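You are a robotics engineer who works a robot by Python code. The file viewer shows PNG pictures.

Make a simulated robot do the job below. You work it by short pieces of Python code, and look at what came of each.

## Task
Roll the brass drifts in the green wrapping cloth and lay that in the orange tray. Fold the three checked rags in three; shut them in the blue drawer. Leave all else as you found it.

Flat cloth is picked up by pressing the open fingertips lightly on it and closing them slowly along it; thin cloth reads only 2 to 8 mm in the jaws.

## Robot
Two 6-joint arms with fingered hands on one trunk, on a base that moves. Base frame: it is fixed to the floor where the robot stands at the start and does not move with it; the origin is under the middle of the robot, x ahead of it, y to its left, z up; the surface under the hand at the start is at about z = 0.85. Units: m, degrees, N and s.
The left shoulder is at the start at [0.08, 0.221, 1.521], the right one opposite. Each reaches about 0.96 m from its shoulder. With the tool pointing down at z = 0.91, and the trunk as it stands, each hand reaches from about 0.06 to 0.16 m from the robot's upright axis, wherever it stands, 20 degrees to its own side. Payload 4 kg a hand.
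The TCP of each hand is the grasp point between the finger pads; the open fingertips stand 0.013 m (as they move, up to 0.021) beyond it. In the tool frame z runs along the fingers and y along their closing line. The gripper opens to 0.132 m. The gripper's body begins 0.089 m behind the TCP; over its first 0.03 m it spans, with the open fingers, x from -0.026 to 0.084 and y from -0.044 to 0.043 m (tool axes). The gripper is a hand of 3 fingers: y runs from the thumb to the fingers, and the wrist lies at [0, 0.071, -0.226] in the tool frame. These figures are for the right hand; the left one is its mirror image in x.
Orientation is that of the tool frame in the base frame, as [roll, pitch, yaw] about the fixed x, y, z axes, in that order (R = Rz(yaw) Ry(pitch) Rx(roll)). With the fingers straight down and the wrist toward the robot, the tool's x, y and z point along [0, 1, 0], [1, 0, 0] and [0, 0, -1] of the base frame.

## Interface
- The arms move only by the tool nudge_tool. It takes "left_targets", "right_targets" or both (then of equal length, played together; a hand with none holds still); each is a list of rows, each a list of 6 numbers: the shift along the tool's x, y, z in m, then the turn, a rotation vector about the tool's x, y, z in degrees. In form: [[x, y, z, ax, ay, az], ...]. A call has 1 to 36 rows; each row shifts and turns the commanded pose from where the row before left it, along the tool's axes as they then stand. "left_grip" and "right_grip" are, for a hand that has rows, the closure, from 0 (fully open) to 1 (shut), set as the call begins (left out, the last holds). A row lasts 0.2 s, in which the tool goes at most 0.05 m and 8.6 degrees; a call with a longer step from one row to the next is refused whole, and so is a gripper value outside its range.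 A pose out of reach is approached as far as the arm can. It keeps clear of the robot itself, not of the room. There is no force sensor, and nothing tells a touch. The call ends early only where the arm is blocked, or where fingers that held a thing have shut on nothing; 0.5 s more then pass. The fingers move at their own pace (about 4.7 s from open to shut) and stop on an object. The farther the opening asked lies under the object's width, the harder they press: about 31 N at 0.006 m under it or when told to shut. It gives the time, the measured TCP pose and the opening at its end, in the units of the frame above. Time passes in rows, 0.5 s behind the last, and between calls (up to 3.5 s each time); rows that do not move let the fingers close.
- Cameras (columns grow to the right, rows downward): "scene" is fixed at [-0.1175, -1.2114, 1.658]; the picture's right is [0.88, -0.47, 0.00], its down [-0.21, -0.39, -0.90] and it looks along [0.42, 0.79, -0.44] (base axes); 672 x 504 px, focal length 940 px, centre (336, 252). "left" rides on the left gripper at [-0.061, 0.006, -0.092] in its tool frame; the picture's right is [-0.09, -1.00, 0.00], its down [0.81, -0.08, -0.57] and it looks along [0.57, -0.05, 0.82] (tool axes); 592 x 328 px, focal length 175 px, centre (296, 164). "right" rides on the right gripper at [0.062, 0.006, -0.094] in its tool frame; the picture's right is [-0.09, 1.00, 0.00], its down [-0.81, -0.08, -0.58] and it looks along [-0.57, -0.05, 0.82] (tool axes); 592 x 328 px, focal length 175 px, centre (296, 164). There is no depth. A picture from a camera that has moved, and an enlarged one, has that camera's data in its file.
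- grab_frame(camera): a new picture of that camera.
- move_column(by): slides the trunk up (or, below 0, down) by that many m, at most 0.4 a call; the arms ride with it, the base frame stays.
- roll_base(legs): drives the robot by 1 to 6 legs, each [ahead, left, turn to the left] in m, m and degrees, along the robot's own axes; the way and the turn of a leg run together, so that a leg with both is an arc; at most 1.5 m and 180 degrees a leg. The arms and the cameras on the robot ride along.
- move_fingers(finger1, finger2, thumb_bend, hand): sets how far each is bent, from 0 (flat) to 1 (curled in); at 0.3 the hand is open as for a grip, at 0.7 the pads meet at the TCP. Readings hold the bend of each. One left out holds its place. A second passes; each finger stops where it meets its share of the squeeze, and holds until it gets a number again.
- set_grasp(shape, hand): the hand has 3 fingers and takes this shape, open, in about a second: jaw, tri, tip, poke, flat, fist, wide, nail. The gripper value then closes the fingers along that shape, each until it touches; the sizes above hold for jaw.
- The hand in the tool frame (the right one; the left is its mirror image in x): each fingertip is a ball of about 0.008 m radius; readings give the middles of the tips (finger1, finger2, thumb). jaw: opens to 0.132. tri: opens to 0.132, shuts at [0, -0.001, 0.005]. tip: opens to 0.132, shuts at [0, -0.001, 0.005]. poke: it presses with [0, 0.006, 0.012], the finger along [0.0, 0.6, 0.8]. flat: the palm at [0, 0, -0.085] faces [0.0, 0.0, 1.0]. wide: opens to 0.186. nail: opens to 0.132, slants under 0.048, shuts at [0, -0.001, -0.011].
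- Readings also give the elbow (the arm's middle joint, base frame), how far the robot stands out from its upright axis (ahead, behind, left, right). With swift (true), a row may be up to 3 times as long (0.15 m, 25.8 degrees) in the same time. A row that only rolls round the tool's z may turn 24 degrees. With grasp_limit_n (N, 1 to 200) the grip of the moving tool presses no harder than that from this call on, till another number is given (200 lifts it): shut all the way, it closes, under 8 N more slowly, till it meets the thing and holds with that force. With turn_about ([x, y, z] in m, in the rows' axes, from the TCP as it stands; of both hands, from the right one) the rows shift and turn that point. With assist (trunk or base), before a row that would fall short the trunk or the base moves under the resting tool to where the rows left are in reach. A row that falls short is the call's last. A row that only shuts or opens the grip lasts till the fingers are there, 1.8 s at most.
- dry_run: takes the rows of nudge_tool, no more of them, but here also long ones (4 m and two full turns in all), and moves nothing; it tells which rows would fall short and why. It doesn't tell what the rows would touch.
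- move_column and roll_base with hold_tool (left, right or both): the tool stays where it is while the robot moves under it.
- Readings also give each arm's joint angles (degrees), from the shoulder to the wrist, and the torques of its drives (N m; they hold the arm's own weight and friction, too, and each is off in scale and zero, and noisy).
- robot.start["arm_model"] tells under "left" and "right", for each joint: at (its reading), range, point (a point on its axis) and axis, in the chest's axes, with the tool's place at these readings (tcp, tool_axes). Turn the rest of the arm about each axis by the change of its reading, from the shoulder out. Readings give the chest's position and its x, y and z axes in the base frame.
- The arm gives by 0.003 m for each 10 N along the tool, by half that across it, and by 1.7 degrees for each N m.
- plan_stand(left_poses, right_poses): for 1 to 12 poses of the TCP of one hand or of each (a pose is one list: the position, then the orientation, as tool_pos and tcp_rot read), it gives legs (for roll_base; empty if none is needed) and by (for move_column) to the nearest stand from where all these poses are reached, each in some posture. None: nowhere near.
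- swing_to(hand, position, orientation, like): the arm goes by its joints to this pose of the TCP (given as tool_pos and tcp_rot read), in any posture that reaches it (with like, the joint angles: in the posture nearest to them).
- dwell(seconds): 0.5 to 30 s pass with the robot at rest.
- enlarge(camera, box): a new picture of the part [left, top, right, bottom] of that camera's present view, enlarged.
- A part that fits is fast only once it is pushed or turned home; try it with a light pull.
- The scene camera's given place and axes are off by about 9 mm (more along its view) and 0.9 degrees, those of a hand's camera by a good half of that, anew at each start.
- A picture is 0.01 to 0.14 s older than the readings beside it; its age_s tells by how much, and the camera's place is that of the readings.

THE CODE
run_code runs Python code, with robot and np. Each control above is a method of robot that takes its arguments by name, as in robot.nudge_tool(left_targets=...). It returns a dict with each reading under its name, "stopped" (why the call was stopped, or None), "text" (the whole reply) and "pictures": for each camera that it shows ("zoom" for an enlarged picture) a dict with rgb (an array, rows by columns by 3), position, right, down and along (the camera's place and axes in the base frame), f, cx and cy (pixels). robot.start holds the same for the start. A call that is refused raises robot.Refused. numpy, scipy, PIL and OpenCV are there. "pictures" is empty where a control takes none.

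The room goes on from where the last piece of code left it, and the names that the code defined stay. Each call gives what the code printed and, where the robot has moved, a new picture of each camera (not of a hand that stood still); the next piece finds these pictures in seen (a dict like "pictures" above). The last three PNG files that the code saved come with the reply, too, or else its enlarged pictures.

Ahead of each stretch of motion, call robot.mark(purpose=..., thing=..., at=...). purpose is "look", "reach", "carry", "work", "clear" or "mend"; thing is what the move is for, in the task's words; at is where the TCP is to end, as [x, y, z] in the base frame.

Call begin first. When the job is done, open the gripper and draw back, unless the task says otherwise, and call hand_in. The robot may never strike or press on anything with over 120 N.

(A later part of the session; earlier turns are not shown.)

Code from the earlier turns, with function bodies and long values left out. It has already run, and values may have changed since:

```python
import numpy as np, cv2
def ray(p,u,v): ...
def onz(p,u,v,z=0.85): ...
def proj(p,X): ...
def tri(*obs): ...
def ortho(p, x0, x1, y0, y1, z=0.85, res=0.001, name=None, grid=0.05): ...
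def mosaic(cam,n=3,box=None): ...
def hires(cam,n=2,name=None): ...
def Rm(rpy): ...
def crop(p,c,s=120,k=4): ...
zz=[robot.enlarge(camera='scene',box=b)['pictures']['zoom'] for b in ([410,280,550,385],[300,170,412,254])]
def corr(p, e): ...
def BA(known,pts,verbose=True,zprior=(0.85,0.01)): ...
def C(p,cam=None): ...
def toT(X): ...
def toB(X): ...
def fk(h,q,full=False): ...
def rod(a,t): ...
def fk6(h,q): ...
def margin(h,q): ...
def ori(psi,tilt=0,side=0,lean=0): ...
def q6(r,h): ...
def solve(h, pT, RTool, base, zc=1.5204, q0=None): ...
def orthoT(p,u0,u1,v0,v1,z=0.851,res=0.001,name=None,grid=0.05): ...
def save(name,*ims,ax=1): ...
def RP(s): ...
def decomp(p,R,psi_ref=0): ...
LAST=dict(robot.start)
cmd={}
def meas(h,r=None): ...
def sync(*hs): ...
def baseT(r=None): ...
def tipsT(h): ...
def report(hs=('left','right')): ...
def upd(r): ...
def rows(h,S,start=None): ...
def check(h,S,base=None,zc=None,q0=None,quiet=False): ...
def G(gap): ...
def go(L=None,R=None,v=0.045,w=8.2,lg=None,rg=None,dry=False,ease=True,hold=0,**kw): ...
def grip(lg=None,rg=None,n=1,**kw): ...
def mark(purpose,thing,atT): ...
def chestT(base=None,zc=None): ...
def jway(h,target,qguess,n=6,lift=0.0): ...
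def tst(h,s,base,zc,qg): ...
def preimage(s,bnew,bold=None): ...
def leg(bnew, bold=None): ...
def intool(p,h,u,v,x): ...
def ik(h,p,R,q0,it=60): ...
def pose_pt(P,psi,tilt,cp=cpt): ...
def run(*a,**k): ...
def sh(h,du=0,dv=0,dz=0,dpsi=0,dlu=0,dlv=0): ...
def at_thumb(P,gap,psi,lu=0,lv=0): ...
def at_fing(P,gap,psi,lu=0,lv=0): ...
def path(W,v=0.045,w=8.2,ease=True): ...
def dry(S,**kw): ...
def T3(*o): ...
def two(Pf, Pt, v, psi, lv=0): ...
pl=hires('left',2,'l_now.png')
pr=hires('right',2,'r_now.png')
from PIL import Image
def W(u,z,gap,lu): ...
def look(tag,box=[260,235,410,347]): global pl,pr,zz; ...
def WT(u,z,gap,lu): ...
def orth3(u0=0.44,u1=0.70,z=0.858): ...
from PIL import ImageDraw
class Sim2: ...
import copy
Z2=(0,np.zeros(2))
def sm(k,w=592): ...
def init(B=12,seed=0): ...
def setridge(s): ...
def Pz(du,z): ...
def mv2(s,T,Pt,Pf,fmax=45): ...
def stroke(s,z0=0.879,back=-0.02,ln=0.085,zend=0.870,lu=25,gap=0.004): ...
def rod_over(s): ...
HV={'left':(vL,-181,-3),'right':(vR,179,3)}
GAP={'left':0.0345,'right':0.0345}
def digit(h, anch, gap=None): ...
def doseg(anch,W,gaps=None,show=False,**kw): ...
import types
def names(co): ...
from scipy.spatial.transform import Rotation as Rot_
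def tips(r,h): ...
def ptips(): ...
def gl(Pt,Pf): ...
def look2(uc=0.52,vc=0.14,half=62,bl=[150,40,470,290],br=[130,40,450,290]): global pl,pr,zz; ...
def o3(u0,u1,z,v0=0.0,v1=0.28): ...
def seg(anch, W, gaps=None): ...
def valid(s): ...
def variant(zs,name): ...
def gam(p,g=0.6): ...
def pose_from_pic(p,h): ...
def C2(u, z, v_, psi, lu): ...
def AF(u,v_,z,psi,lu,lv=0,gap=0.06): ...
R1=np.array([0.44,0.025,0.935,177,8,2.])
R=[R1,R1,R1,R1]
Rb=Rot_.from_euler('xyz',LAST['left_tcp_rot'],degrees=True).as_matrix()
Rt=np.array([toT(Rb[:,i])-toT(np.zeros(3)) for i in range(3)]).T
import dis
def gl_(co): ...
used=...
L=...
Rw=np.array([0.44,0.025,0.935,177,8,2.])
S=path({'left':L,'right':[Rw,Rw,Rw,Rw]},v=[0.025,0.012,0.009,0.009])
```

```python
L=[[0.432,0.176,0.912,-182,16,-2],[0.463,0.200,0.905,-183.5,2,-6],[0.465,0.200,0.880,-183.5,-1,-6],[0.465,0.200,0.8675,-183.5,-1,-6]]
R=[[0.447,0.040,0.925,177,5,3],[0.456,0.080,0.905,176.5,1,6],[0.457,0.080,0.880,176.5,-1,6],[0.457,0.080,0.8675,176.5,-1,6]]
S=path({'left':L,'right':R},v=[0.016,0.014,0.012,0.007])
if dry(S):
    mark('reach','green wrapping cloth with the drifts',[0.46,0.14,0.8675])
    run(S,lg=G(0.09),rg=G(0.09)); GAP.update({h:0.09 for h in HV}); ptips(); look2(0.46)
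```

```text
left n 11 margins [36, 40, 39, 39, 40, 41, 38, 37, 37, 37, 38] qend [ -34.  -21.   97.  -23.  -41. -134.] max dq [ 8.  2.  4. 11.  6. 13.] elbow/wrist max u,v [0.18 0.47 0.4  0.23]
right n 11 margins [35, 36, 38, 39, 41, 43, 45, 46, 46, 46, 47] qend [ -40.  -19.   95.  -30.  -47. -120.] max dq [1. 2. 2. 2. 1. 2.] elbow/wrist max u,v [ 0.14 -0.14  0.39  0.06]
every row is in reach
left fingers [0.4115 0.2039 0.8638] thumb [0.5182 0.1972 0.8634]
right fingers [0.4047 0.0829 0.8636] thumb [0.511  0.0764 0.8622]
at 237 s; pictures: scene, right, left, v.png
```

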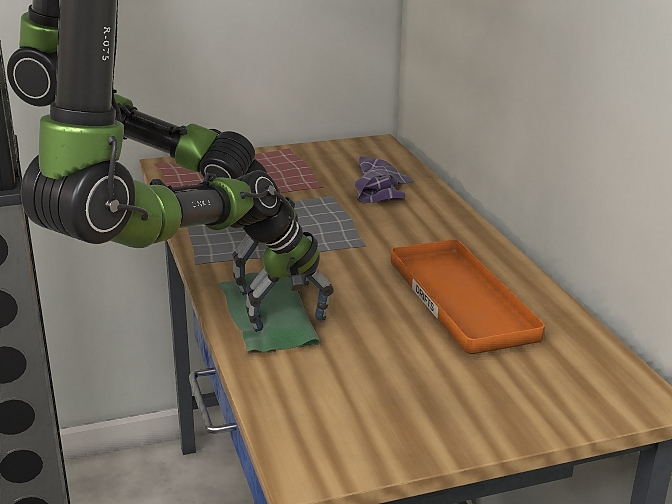

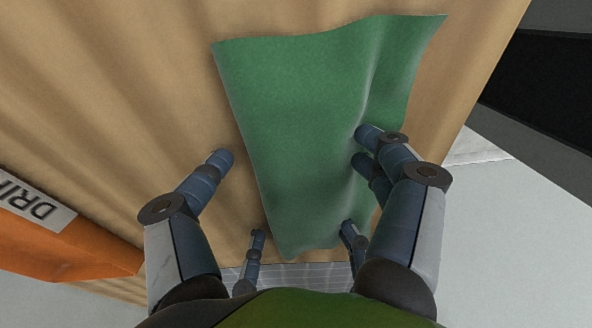

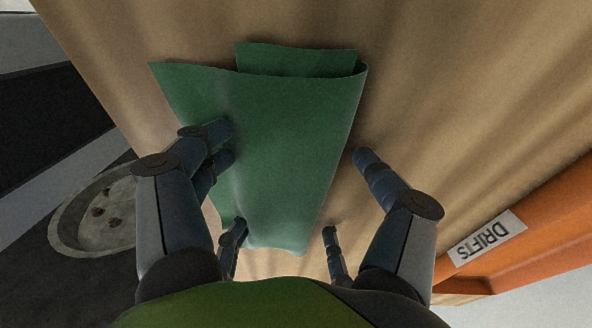

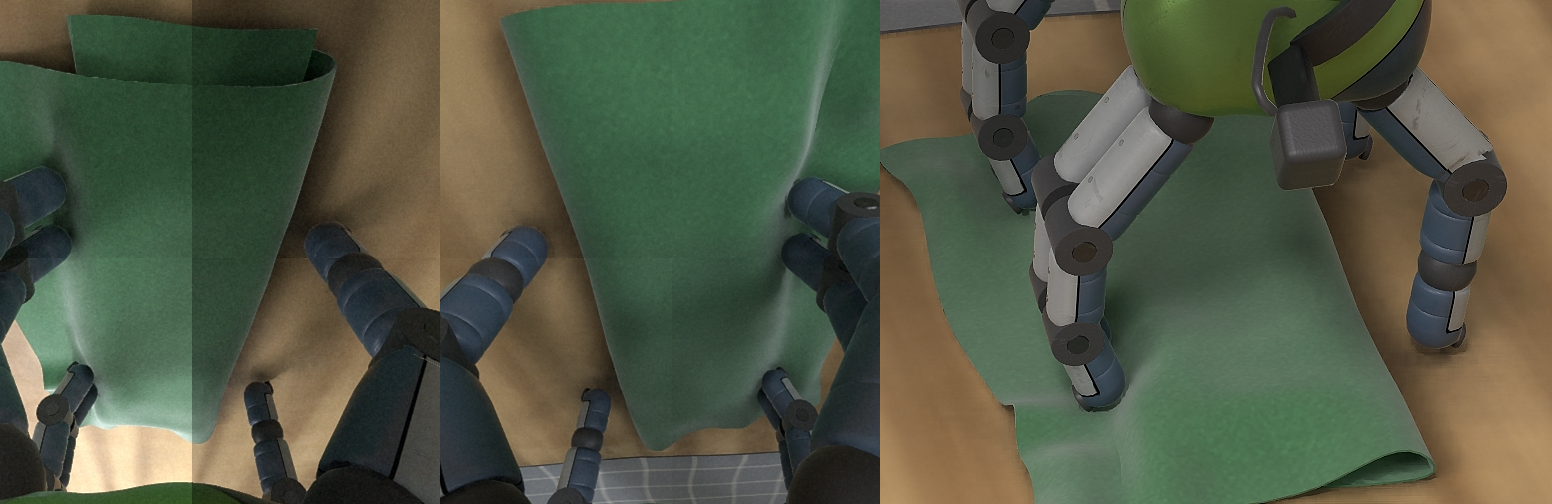

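```python
S={h:np.array([cmd[h]+np.array([0,0,-0.002,0,0,0])]*15) for h in HV}
run(S,lg=1.0,rg=1.0,grasp_limit_n=30); report(); ptips(); look2(0.46)
```

```text
t 240.7 stopped: None base [ 0.1306  0.1338 -0.4   ] chest z 1.5807
left meas [   0.4656    0.1996    0.8738 -183.2944   -0.2684   -6.3951] err mm [ 0.6 -0.4  8.3] gap 0.0413 tipz [0.8676 0.8698 0.8716] q [-35.1, -20.7, 0.0, 96.8, -23.9, -40.7, -132.8] tq [-0.45, -3.45, 0.16, 0.4, 0.54, -0.46, 0.05]
right meas [  0.4567   0.0797   0.8686 176.3734  -1.0125   6.0768] err mm [-0.3 -0.3  3.1] gap 0.0528 tipz [0.8638 0.866  0.8643] q [-38.7, -20.1, 0.0, 95.8, -30.0, -46.3, -120.1] tq [-0.37, 1.62, 0.39, 5.66, -0.1, 0.12, 0.16]
left fingers [0.439  0.2005 0.8687] thumb [0.4935 0.1977 0.8716]
right fingers [0.4207 0.0829 0.8649] thumb [0.4897 0.0778 0.8643]
at 241 s; pictures: scene, right, left, v.png
```

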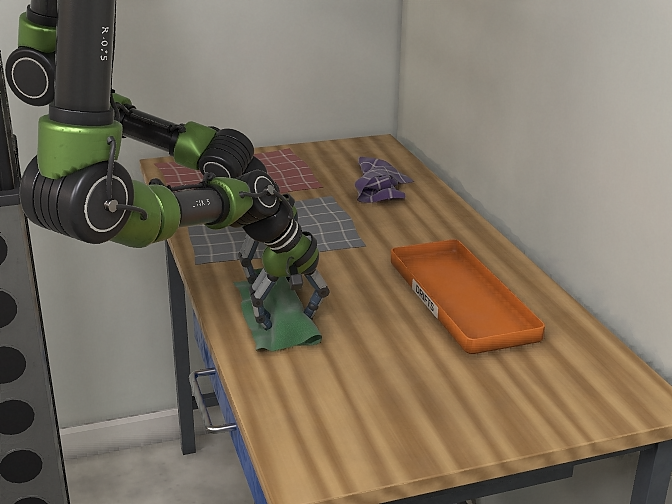

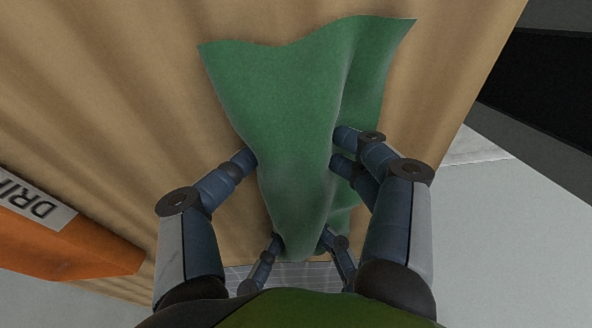

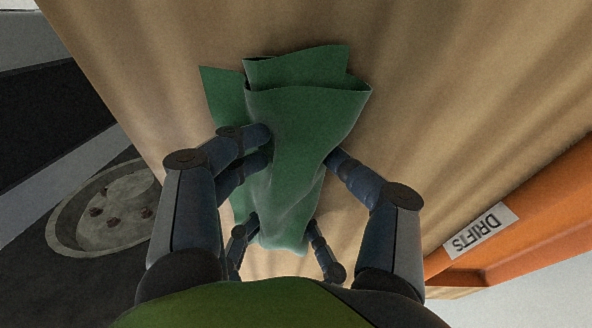

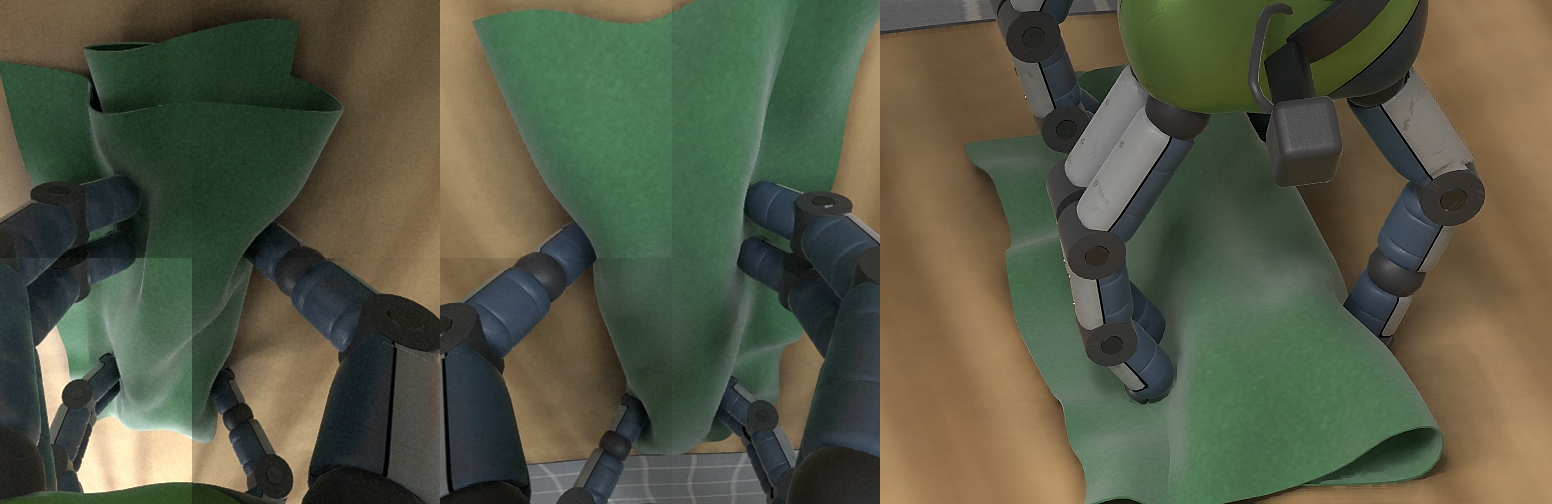

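```python
mark('carry','green wrapping cloth with the drifts',[0.46,0.14,0.89])
S={h:np.array([cmd[h]+np.array([0,0,0.0022*k,0,0,0]) for k in range(1,12)]) for h in HV}
run(S); report(); ptips(); look2(0.46)
```

```text
t 243.6 stopped: None base [ 0.1306  0.1338 -0.4   ] chest z 1.5805
left meas [   0.4642    0.2016    0.8904 -183.2271   -0.8463   -6.1622] err mm [-0.8  1.6  0.7] gap 0.0114 tipz [0.8861 0.8887 0.8907] q [-34.9, -21.7, 0.0, 100.7, -22.2, -43.8, -135.1] tq [0.57, 1.21, 0.16, 7.63, -0.3, 0.31, -0.03]
right meas [  0.4573   0.079    0.8905 176.4734  -1.0231   6.075 ] err mm [ 0.3 -1.   0.8] gap 0.0119 tipz [0.8883 0.8897 0.8909] q [-38.7, -21.3, 0.0, 100.6, -28.4, -49.5, -122.5] tq [1.55, 3.27, -0.17, 7.08, -0.41, 0.17, -0.14]
left fingers [0.4581 0.2012 0.8874] thumb [0.4734 0.2019 0.8907]
right fingers [0.4491 0.0796 0.889 ] thumb [0.4616 0.0788 0.8909]
at 244 s; pictures: scene, right, left, v.png
```

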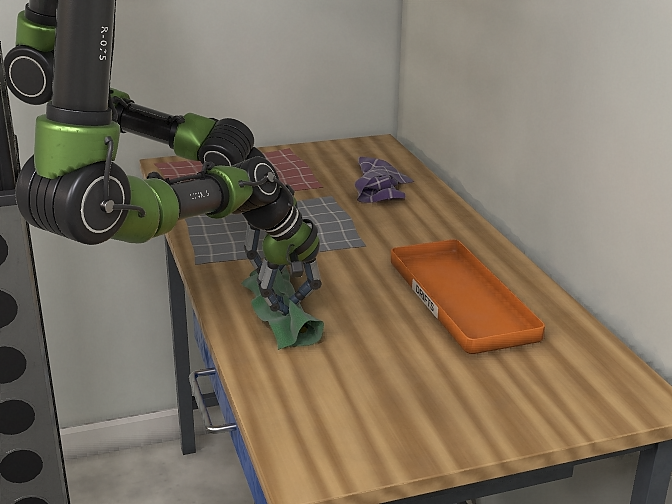

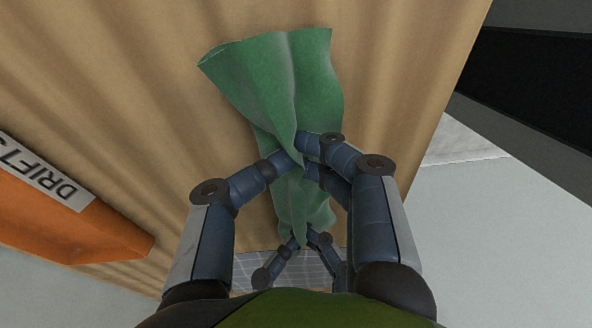

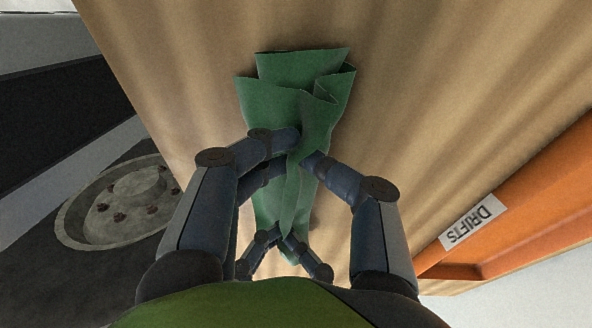

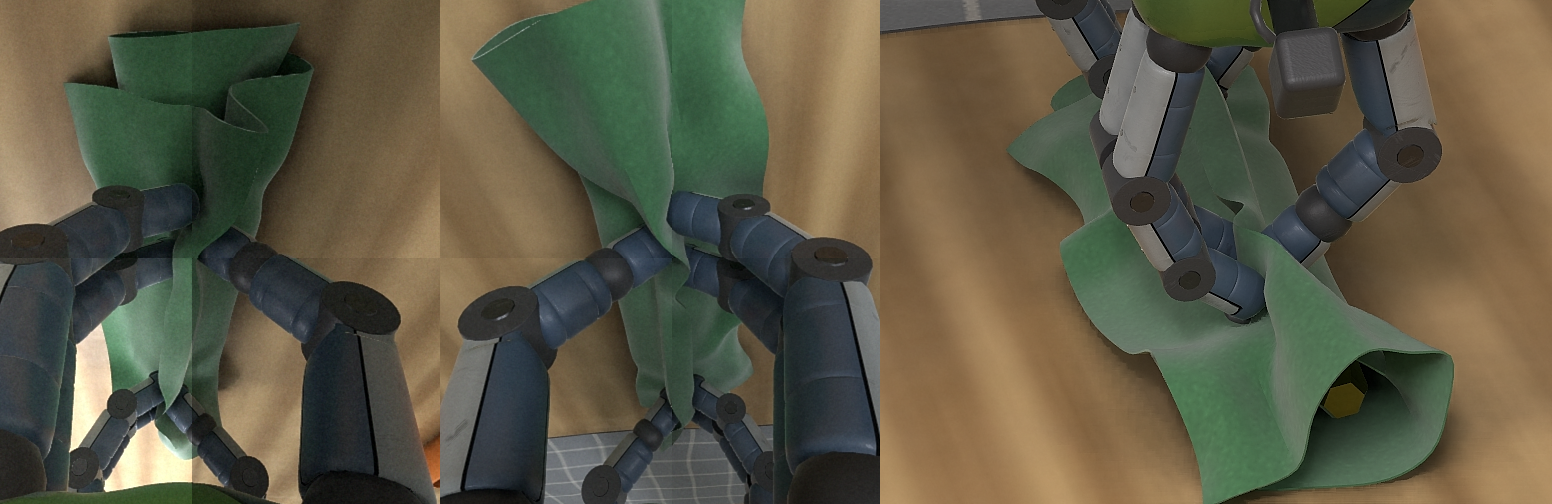

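```python
S={h:np.array([cmd[h]+np.array([0,0,dz,0,0,0]) for dz in [0.003,0.007,0.012,0.017,0.022,0.027,0.031]]) for h in HV}
run(S); report(); ptips(); look2(0.46,half=70)
```

```text
t 245.7 stopped: None base [ 0.1306  0.1338 -0.4   ] chest z 1.5805
left meas [   0.4642    0.2011    0.9208 -183.3325   -0.9571   -6.1549] err mm [-0.8  1.1  0.1] gap 0.0065 tipz [0.9162 0.9191 0.9209] q [-35.0, -22.8, 0.0, 106.7, -20.5, -48.5, -137.4] tq [1.4, 1.06, 0.24, 8.18, -0.56, 0.07, -0.27]
right meas [  0.4563   0.0788   0.92   176.3786  -1.1125   6.0831] err mm [-0.7 -1.2 -0.7] gap 0.0071 tipz [0.9165 0.918  0.9197] q [-38.8, -22.6, 0.0, 106.6, -26.7, -53.7, -125.2] tq [2.36, 0.94, -0.05, 8.09, -1.15, -0.07, -0.2]
left fingers [0.4602 0.2011 0.9176] thumb [0.4699 0.2004 0.9209]
right fingers [0.4485 0.0795 0.9173] thumb [0.4601 0.0784 0.9197]
at 246 s; pictures: scene, right, left, v.png
```

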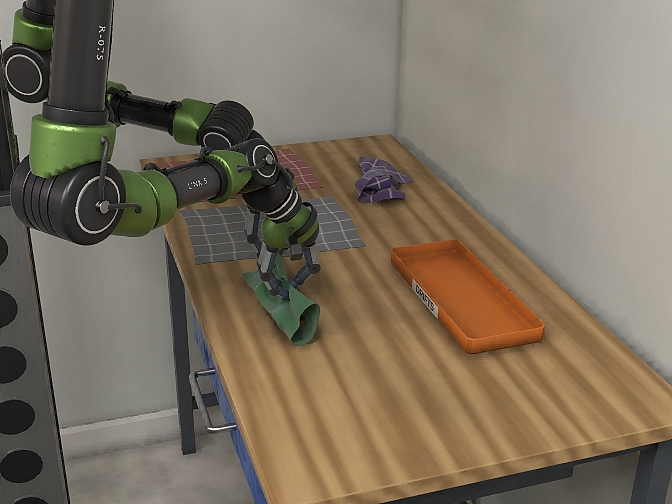

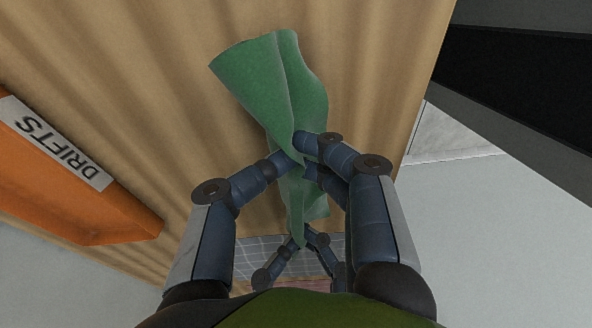

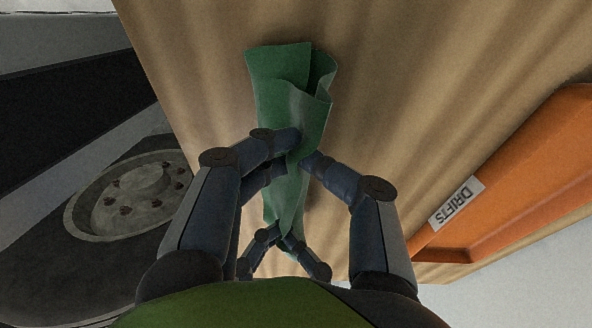

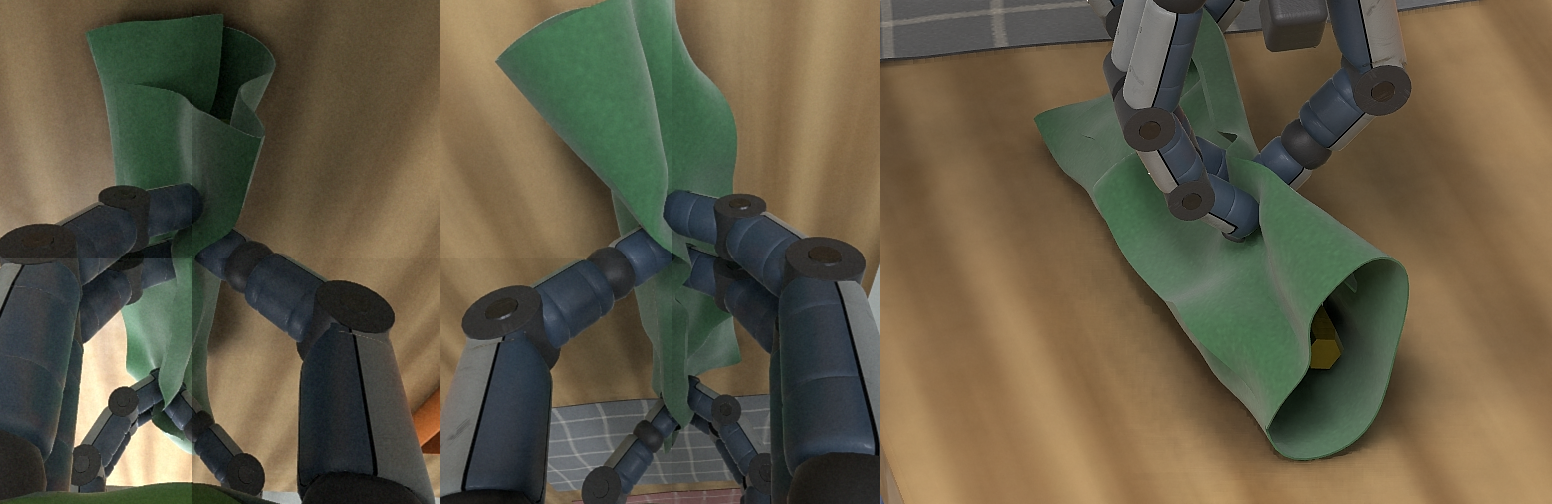

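```python
cs_=C(zz,'scene')
def at_v(c,px,py,v_):
    a=toT(onz(c,px,py,0.85)); b=toT(onz(c,px,py,0.95)); t=(v_-a[1])/(b[1]-a[1]); return np.round(a+t*(b-a),4)
for nm,px,py,vs in [('drift end',1324-880,354,(0.04,0.05,0.06)),('mouth bottom',1305-880,459,(0.0,0.015,0.03)),('mouth top',1390-880,259,(0.0,0.015)),('tail corner',1270-880,430,(0.0,0.02,0.04))]:
    print(nm,[at_v(cs_,px,py,v_).tolist() for v_ in vs])
z2=robot.enlarge(camera='scene',box=[262,282,338,356])['pictures']['zoom']; Image.fromarray(gam(z2,0.6)).save('v.png')
save('o.png',gam({'rgb':pl['rgb'][40:560,400:800]},0.8),gam({'rgb':pr['rgb'][0:520,380:780]},0.8))
```

```text
drift end [[0.47, 0.04, 0.8732], [0.4729, 0.05, 0.8669], [0.4759, 0.06, 0.8606]]
mouth bottom [[0.4515, 0.0, 0.8592], [0.4559, 0.015, 0.8492], [0.4602, 0.03, 0.8393]]
mouth top [[0.4807, 0.0, 0.9304], [0.4854, 0.015, 0.9214]]
tail corner [[0.4396, 0.0, 0.8727], [0.4452, 0.02, 0.8596], [0.4508, 0.04, 0.8466]]
at 246 s; pictures: v.png, o.png
```

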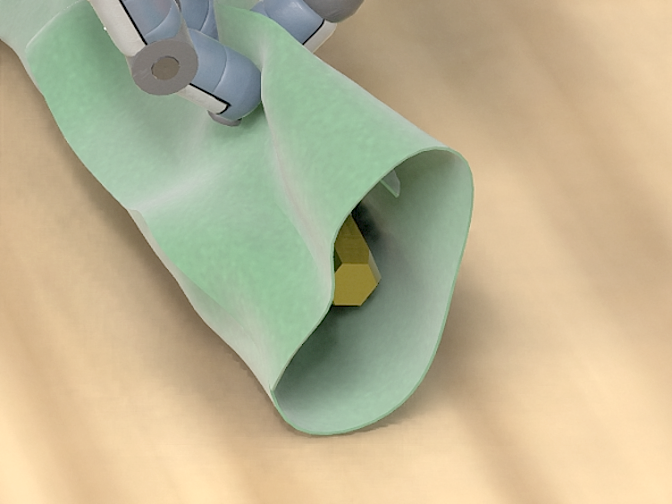

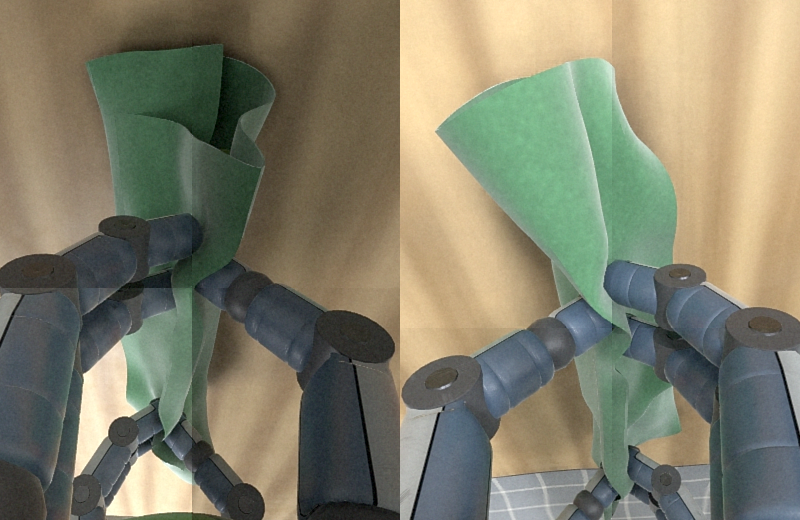

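```python
S={h:np.array([cmd[h]+np.array([0,0,dz,0,0,0]) for dz in [0.004,0.009,0.013,0.015]]) for h in HV}
run(S); report()
z3=robot.enlarge(camera='scene',box=[262,282,338,356])['pictures']['zoom']
upd(robot.dwell(seconds=1.0)); print(LAST['left_finger_gap'],LAST['right_finger_gap'])
z4=robot.enlarge(camera='scene',box=[262,282,338,356])['pictures']['zoom']
def brass(p):
    a=p['rgb'].astype(float); m=(a[...,0]>1.9*a[...,2]+25)&(a[...,1]>0.72*a[...,0])&(a[...,1]<0.95*a[...,0])&(a[...,2]<35); m[:,:250]=0; m[:,420:]=0; m[330:]=0; m[:120]=0; y,x=np.nonzero(m); return len(y),x.mean().round(1),np.percentile(y,98)
print(brass(z2),brass(z3),brass(z4))
Image.fromarray(np.hstack([gam(z3,0.6),gam(z4,0.6)])).save('v.png')
```

```text
t 247.0 stopped: None base [ 0.1306  0.1338 -0.4   ] chest z 1.5805
left meas [   0.4646    0.2011    0.9363 -183.3325   -0.9571   -6.1549] err mm [-0.4  1.1  0.6] gap 0.0064 tipz [0.9317 0.9346 0.9364] q [-35.0, -23.3, 0.0, 109.7, -19.8, -50.7, -138.6] tq [1.58, 0.04, 0.31, 8.64, -0.64, 0.09, -0.27]
right meas [  0.4568   0.0789   0.9342 176.3786  -1.1125   6.0831] err mm [-0.2 -1.1 -1.5] gap 0.007 tipz [0.9307 0.9322 0.9339] q [-38.7, -23.0, 0.0, 109.3, -25.9, -55.7, -126.6] tq [0.76, 2.88, -0.01, 9.67, -1.31, -0.01, -0.14]
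0.0064 0.007
(2028, np.float64(353.1), np.float64(302.0)) (1531, np.float64(370.2), np.float64(242.0)) (1496, np.float64(370.3), np.float64(240.0))
at 248 s; pictures: scene, right, left, v.png
```

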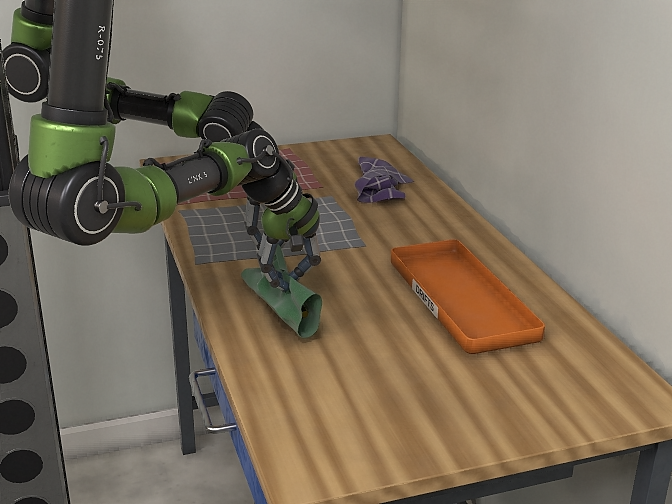

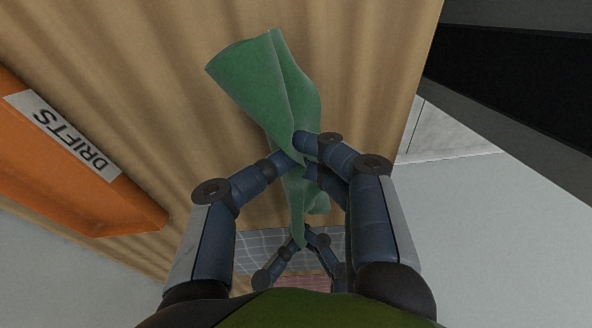

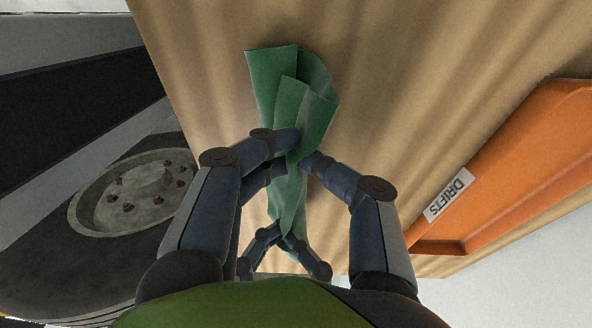

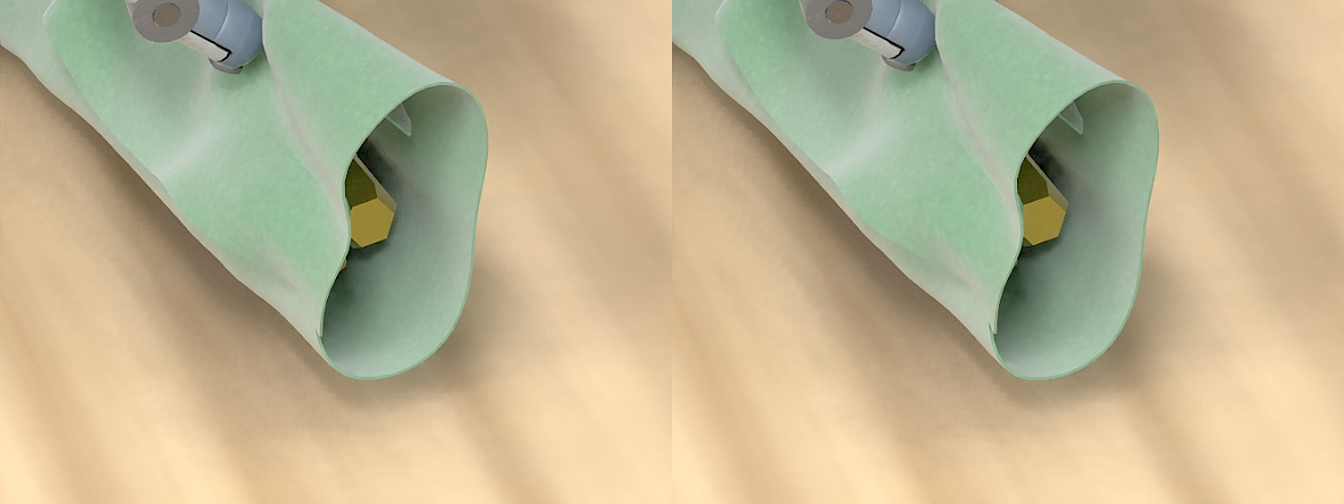

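```python
def hang(B=12,seed=2):
    rad=np.array([0.0047,0.006,0.006,0.007,0.0085]); L=0.0292; zc=0.945; uc=0.5
    nd=np.array([(-0.026,-0.056),(-0.017,-0.030),(-0.0036,-0.004),(0.0,0.0255),(0.0036,-0.004),(0.019,-0.029),(0.018,-0.058),(-0.007,-0.073),(-0.020,-0.047),(-0.004,-0.0225+0.004),(0.0,0.011)])+[uc,zc]
    nd[9]=[uc-0.002,zc-0.020]; nd[10]=[uc,zc+0.009]; nd[2,0]-=0.001; nd[1,0]-=0.003; nd[0,0]-=0.004
    rd=np.array([(-0.0045,-0.0635),(-0.0095,-0.0495),(0.0,-0.0405),(0.0035,-0.0545),(0.0085,-0.031)])+[uc,zc]; rd[4]=[uc+0.0072,zc-0.0285]; rd[2]=[uc-0.004,zc-0.038]
    s=Sim2(np.array([nd]*B),np.array([rd]*B),rad,B,seed); s.L=L; s.k=np.where(s.ty==2,3500.,s.k); s.gap=np.full(B,0.012); s.lu=0
    s.X[:,s.N+5:]=s.hand(0.5,np.tile([uc,zc],(B,1)),s.gap,0)[0]
    gw=s.gw.copy(); s.gw*=0
    for _ in range(10): s.move(0.01,Z2,None,0,0.5); s.V[:]=0
    s.move(0.25,Z2,0.002,0,0.5,fmax=40); s.gw=gw; s.move(0.5,Z2,0.0,0,0.5,fmax=40); s.fr=s.fr[-1:]; return s
def meas2(s):
    d=np.diff(s.X[:,:s.N],axis=1); a=np.unwrap(np.arctan2(d[...,1],d[...,0]),axis=1); return 'wind',np.median(s.turns()),s.turns().min(),'turn',np.round(np.median((a[:,0]-a[:,-1])/2/np.pi),2),'width',np.round(np.median(np.ptp(s.X[:,:s.N,0],axis=1)),3)
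H0=hang(); print(meas2(H0)); fr=[H0.fr[0]]
for nm,way in [('down',[(0,0.915,0),(0,0.893,0)]),('back',[(0,0.92,0),(-0.03,0.90,10),(-0.048,0.872,10)]),('back+push',[(0,0.92,0),(-0.03,0.90,10),(-0.048,0.868,0),(-0.03,0.868,-15)]),('fwd',[(0,0.92,0),(0.02,0.90,-10),(0.035,0.878,-25)])]:
    s=copy.deepcopy(H0)
    for du,z_,lu in way: s.move(0.4,[0.5+du,z_],None,lu,0.5)
    k1=s.X.copy(); s.move(0.6,Z2,0.022,lu,0.5); s.move(0.5,(0,np.array([0,0.05])),None,lu,0.5); fr+=[k1,s.X.copy()]; print(nm,meas2(s))
s.draw('a.png',fr=fr,cases=range(0,12,2),u0=0.40,u1=0.60,h=0.105)
```

```text
('wind', np.float64(1.275), np.float64(0.56), 'turn', np.float64(0.96), 'width', np.float64(0.045))
down ('wind', np.float64(1.37), np.float64(0.54), 'turn', np.float64(1.0), 'width', np.float64(0.117))
back ('wind', np.float64(1.13), np.float64(0.87), 'turn', np.float64(0.59), 'width', np.float64(0.08))
back+push ('wind', np.float64(0.935), np.float64(0.68), 'turn', np.float64(0.48), 'width', np.float64(0.089))
fwd ('wind', np.float64(1.315), np.float64(0.45), 'turn', np.float64(1.07), 'width', np.float64(0.091))
at 248 s; pictures: a.png
```

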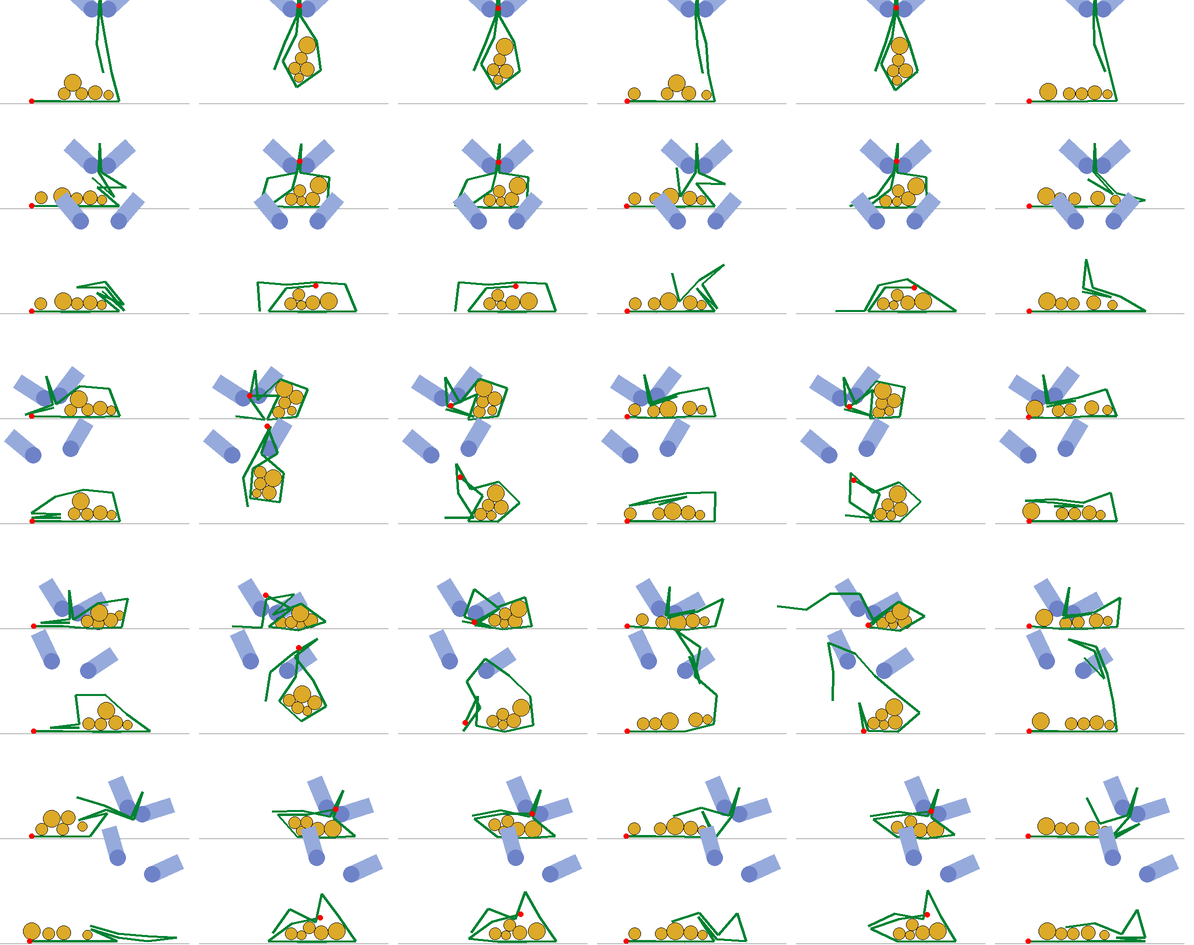

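```python
way=[(0.04,0.955,0),(0.25,0.978,0),(0.75,0.980,5),(0.96,0.965,8),(1.0,0.935,8),(1.0,0.912,8)]
def carry(h,uE,vE,psiE):
    c=cmd[h]; return [[c[0]+(uE-c[0])*f_,c[1]+(vE-c[1])*f_,z_,c[3]+(psiE-c[3])*f_,lu,c[5]] for f_,z_,lu in way]
S=path({'left':carry('left',0.776,0.1405,-180),'right':carry('right',0.776,0.020,180)},v=[0.014,0.025,0.032,0.022,0.012,0.007])
if dry(S):
    mark('carry','green wrapping cloth with the drifts to the orange tray',[0.776,0.08,0.912])
    run(S); report(); look('c1',[385,235,535,347])
```

```text
left n 20 margins [32, 31, 28, 26, 24, 23, 22, 22, 22, 22, 23, 24, 25, 26, 27, 29, 30, 31, 32, 32] qend [ -22.   22.   54.  -24.  -31. -140.] max dq [2. 4. 5. 2. 3. 3.] elbow/wrist max u,v [0.38 0.42 0.68 0.23]
right n 20 margins [37, 35, 35, 33, 28, 24, 20, 17, 15, 12, 11, 9, 8, 8, 8, 8, 8, 8, 9, 9] qend [ -11.   17.   61.   -7.  -30. -163.] max dq [4. 4. 5. 3. 3. 5.] elbow/wrist max u,v [ 0.36 -0.06  0.68  0.06]
every row is in reach
t 252.4 stopped: None base [ 0.1306  0.1338 -0.4   ] chest z 1.5805
left meas [   0.7762    0.1418    0.9131 -179.8871    7.9833   -5.9034] err mm [0.2 1.3 1.1] gap 0.006 tipz [0.9084 0.9107 0.914 ] q [-22.9, 22.1, 0.0, 53.7, -25.2, -31.1, -138.5] tq [3.24, 16.86, 0.16, 7.41, -0.83, 0.27, -0.32]
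right meas [  0.7762   0.0191   0.9118 179.8078   7.5929   5.8918] err mm [ 0.2 -0.9 -0.2] gap 0.0066 tipz [0.9061 0.9087 0.9122] q [-9.8, 15.9, 0.0, 62.9, -6.4, -30.9, -163.6] tq [4.23, 18.37, 0.1, 6.53, -0.92, 0.23, -0.22]
at 253 s; pictures: scene, right, left, l_c1.png, r_c1.png, s_c1.png
```

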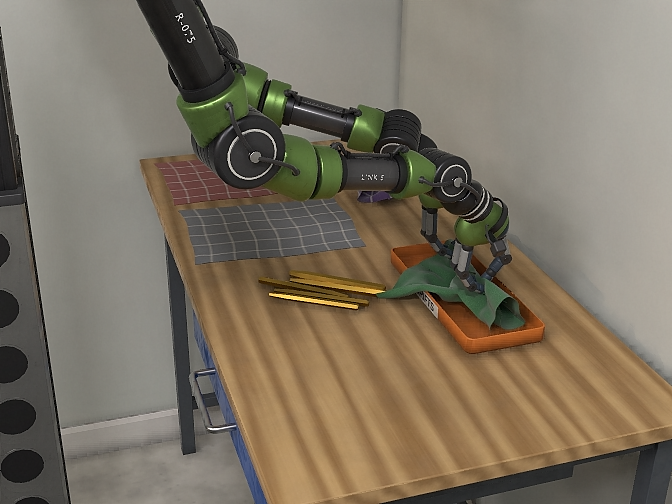

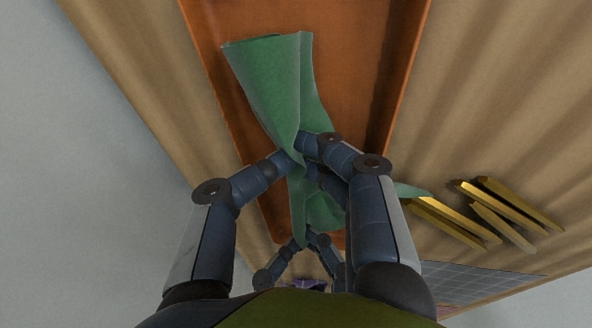

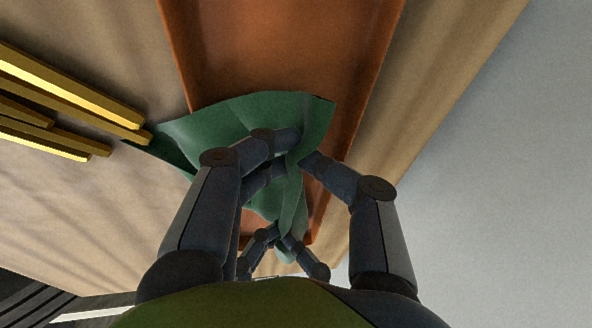

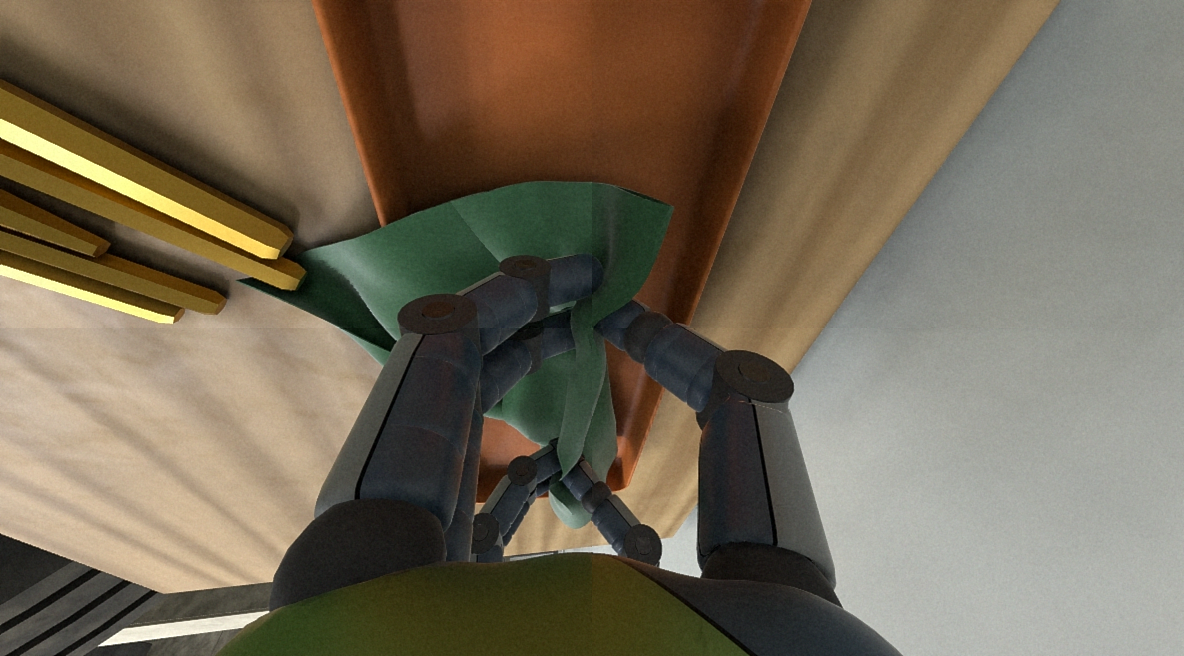

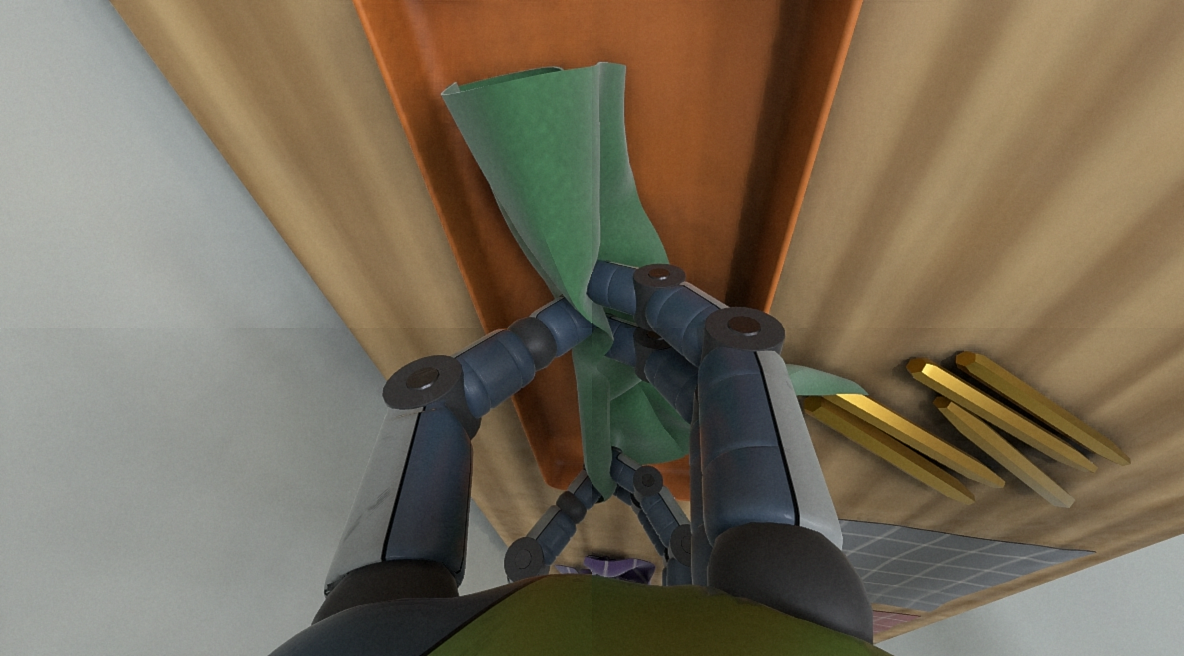

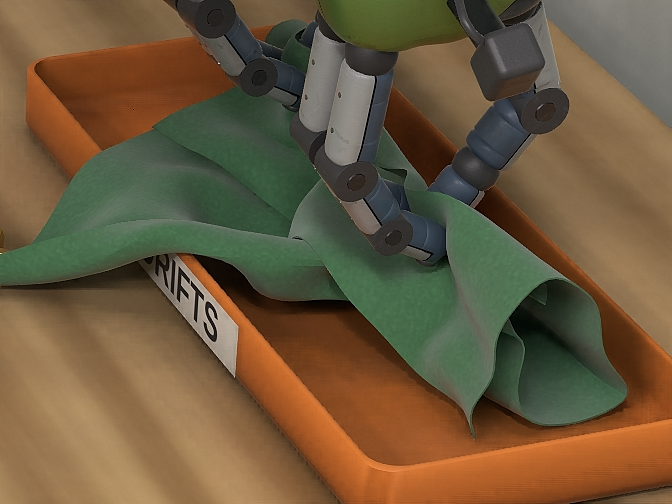

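```python
z5=robot.enlarge(camera='scene',box=[245,245,405,345])['pictures']['zoom']
ims=[np.array(orthoT(C(p_,c_),0.42,0.72,0.02,0.32,z=0.858,res=0.0005,grid=0.02)) for p_,c_ in((pr,'right'),(z5,'scene'))]
save('o.png',*ims); Image.fromarray(z5['rgb']).save('v.png')
```

```text
at 253 s; pictures: o.png, v.png
```

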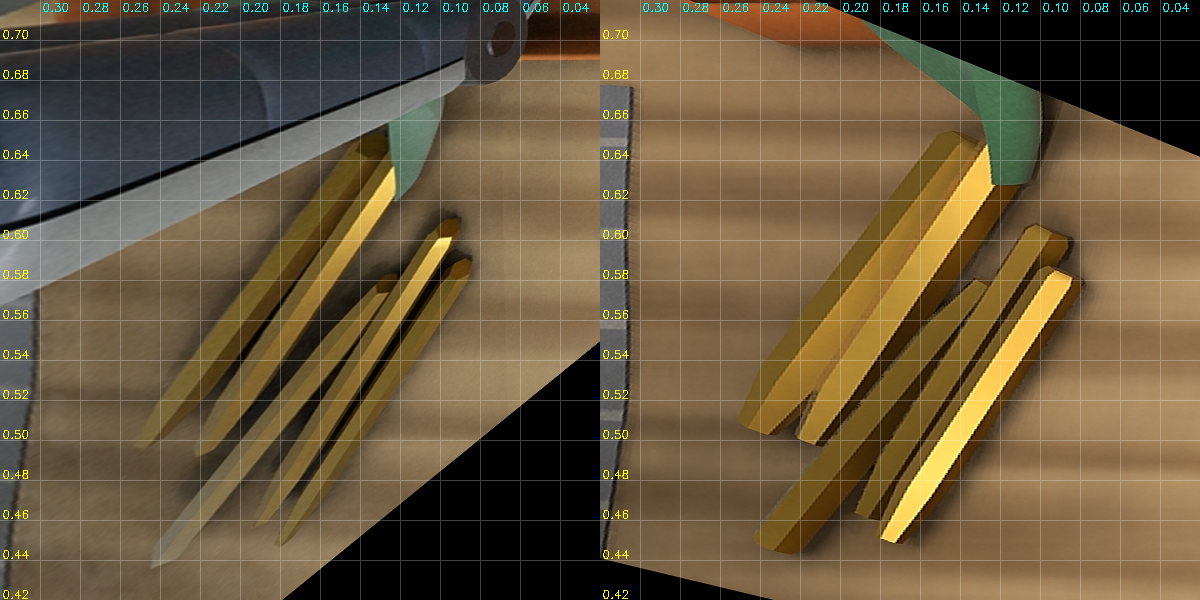

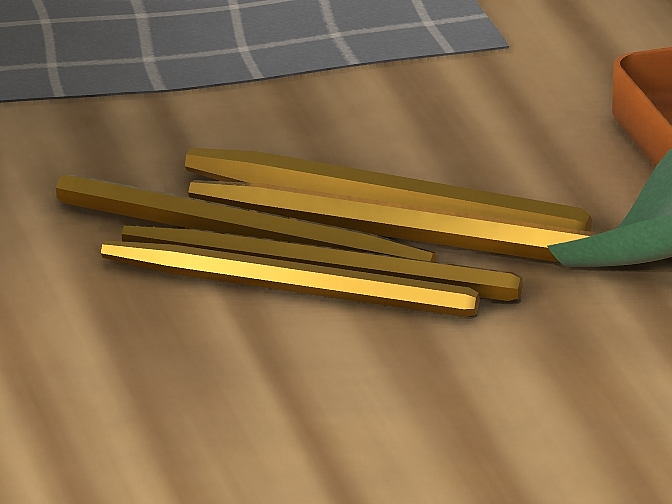

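```python
ks=[k for k in globals() if k.startswith('HL') and k[2:].isdigit()]; ks=sorted(ks,key=lambda k:int(k[2:])); print(ks)
sel=[k for k in ks if int(k[2:])<=16]
def crop(k):
    a=globals()[k]['rgb']; h_,w_=a.shape[:2]; a=a[int(h_*0.15):int(h_*0.8),int(w_*0.3):int(w_*0.7)]; im=Image.fromarray(a.astype(np.uint8)).resize((355,320)); ImageDraw.Draw(im).text((5,5),k+' '+str(pose_from_pic(globals()[k],'left')[:2]),fill='yellow'); return np.array(im)
ims=[crop(k) for k in sel]; ims+= [np.zeros_like(ims[0])]*(-len(ims)%4)
Image.fromarray(np.vstack([np.hstack(ims[i:i+4]) for i in range(0,len(ims),4)])).save('a.png')
```

```text
['HL0', 'HL5', 'HL6', 'HL7', 'HL8', 'HL9', 'HL10', 'HL11', 'HL12', 'HL13', 'HL14', 'HL15', 'HL16', 'HL17', 'HL18', 'HL19', 'HL20', 'HL21', 'HL22', 'HL23', 'HL24', 'HL25', 'HL26', 'HL27', 'HL28']
at 253 s; pictures: a.png
```

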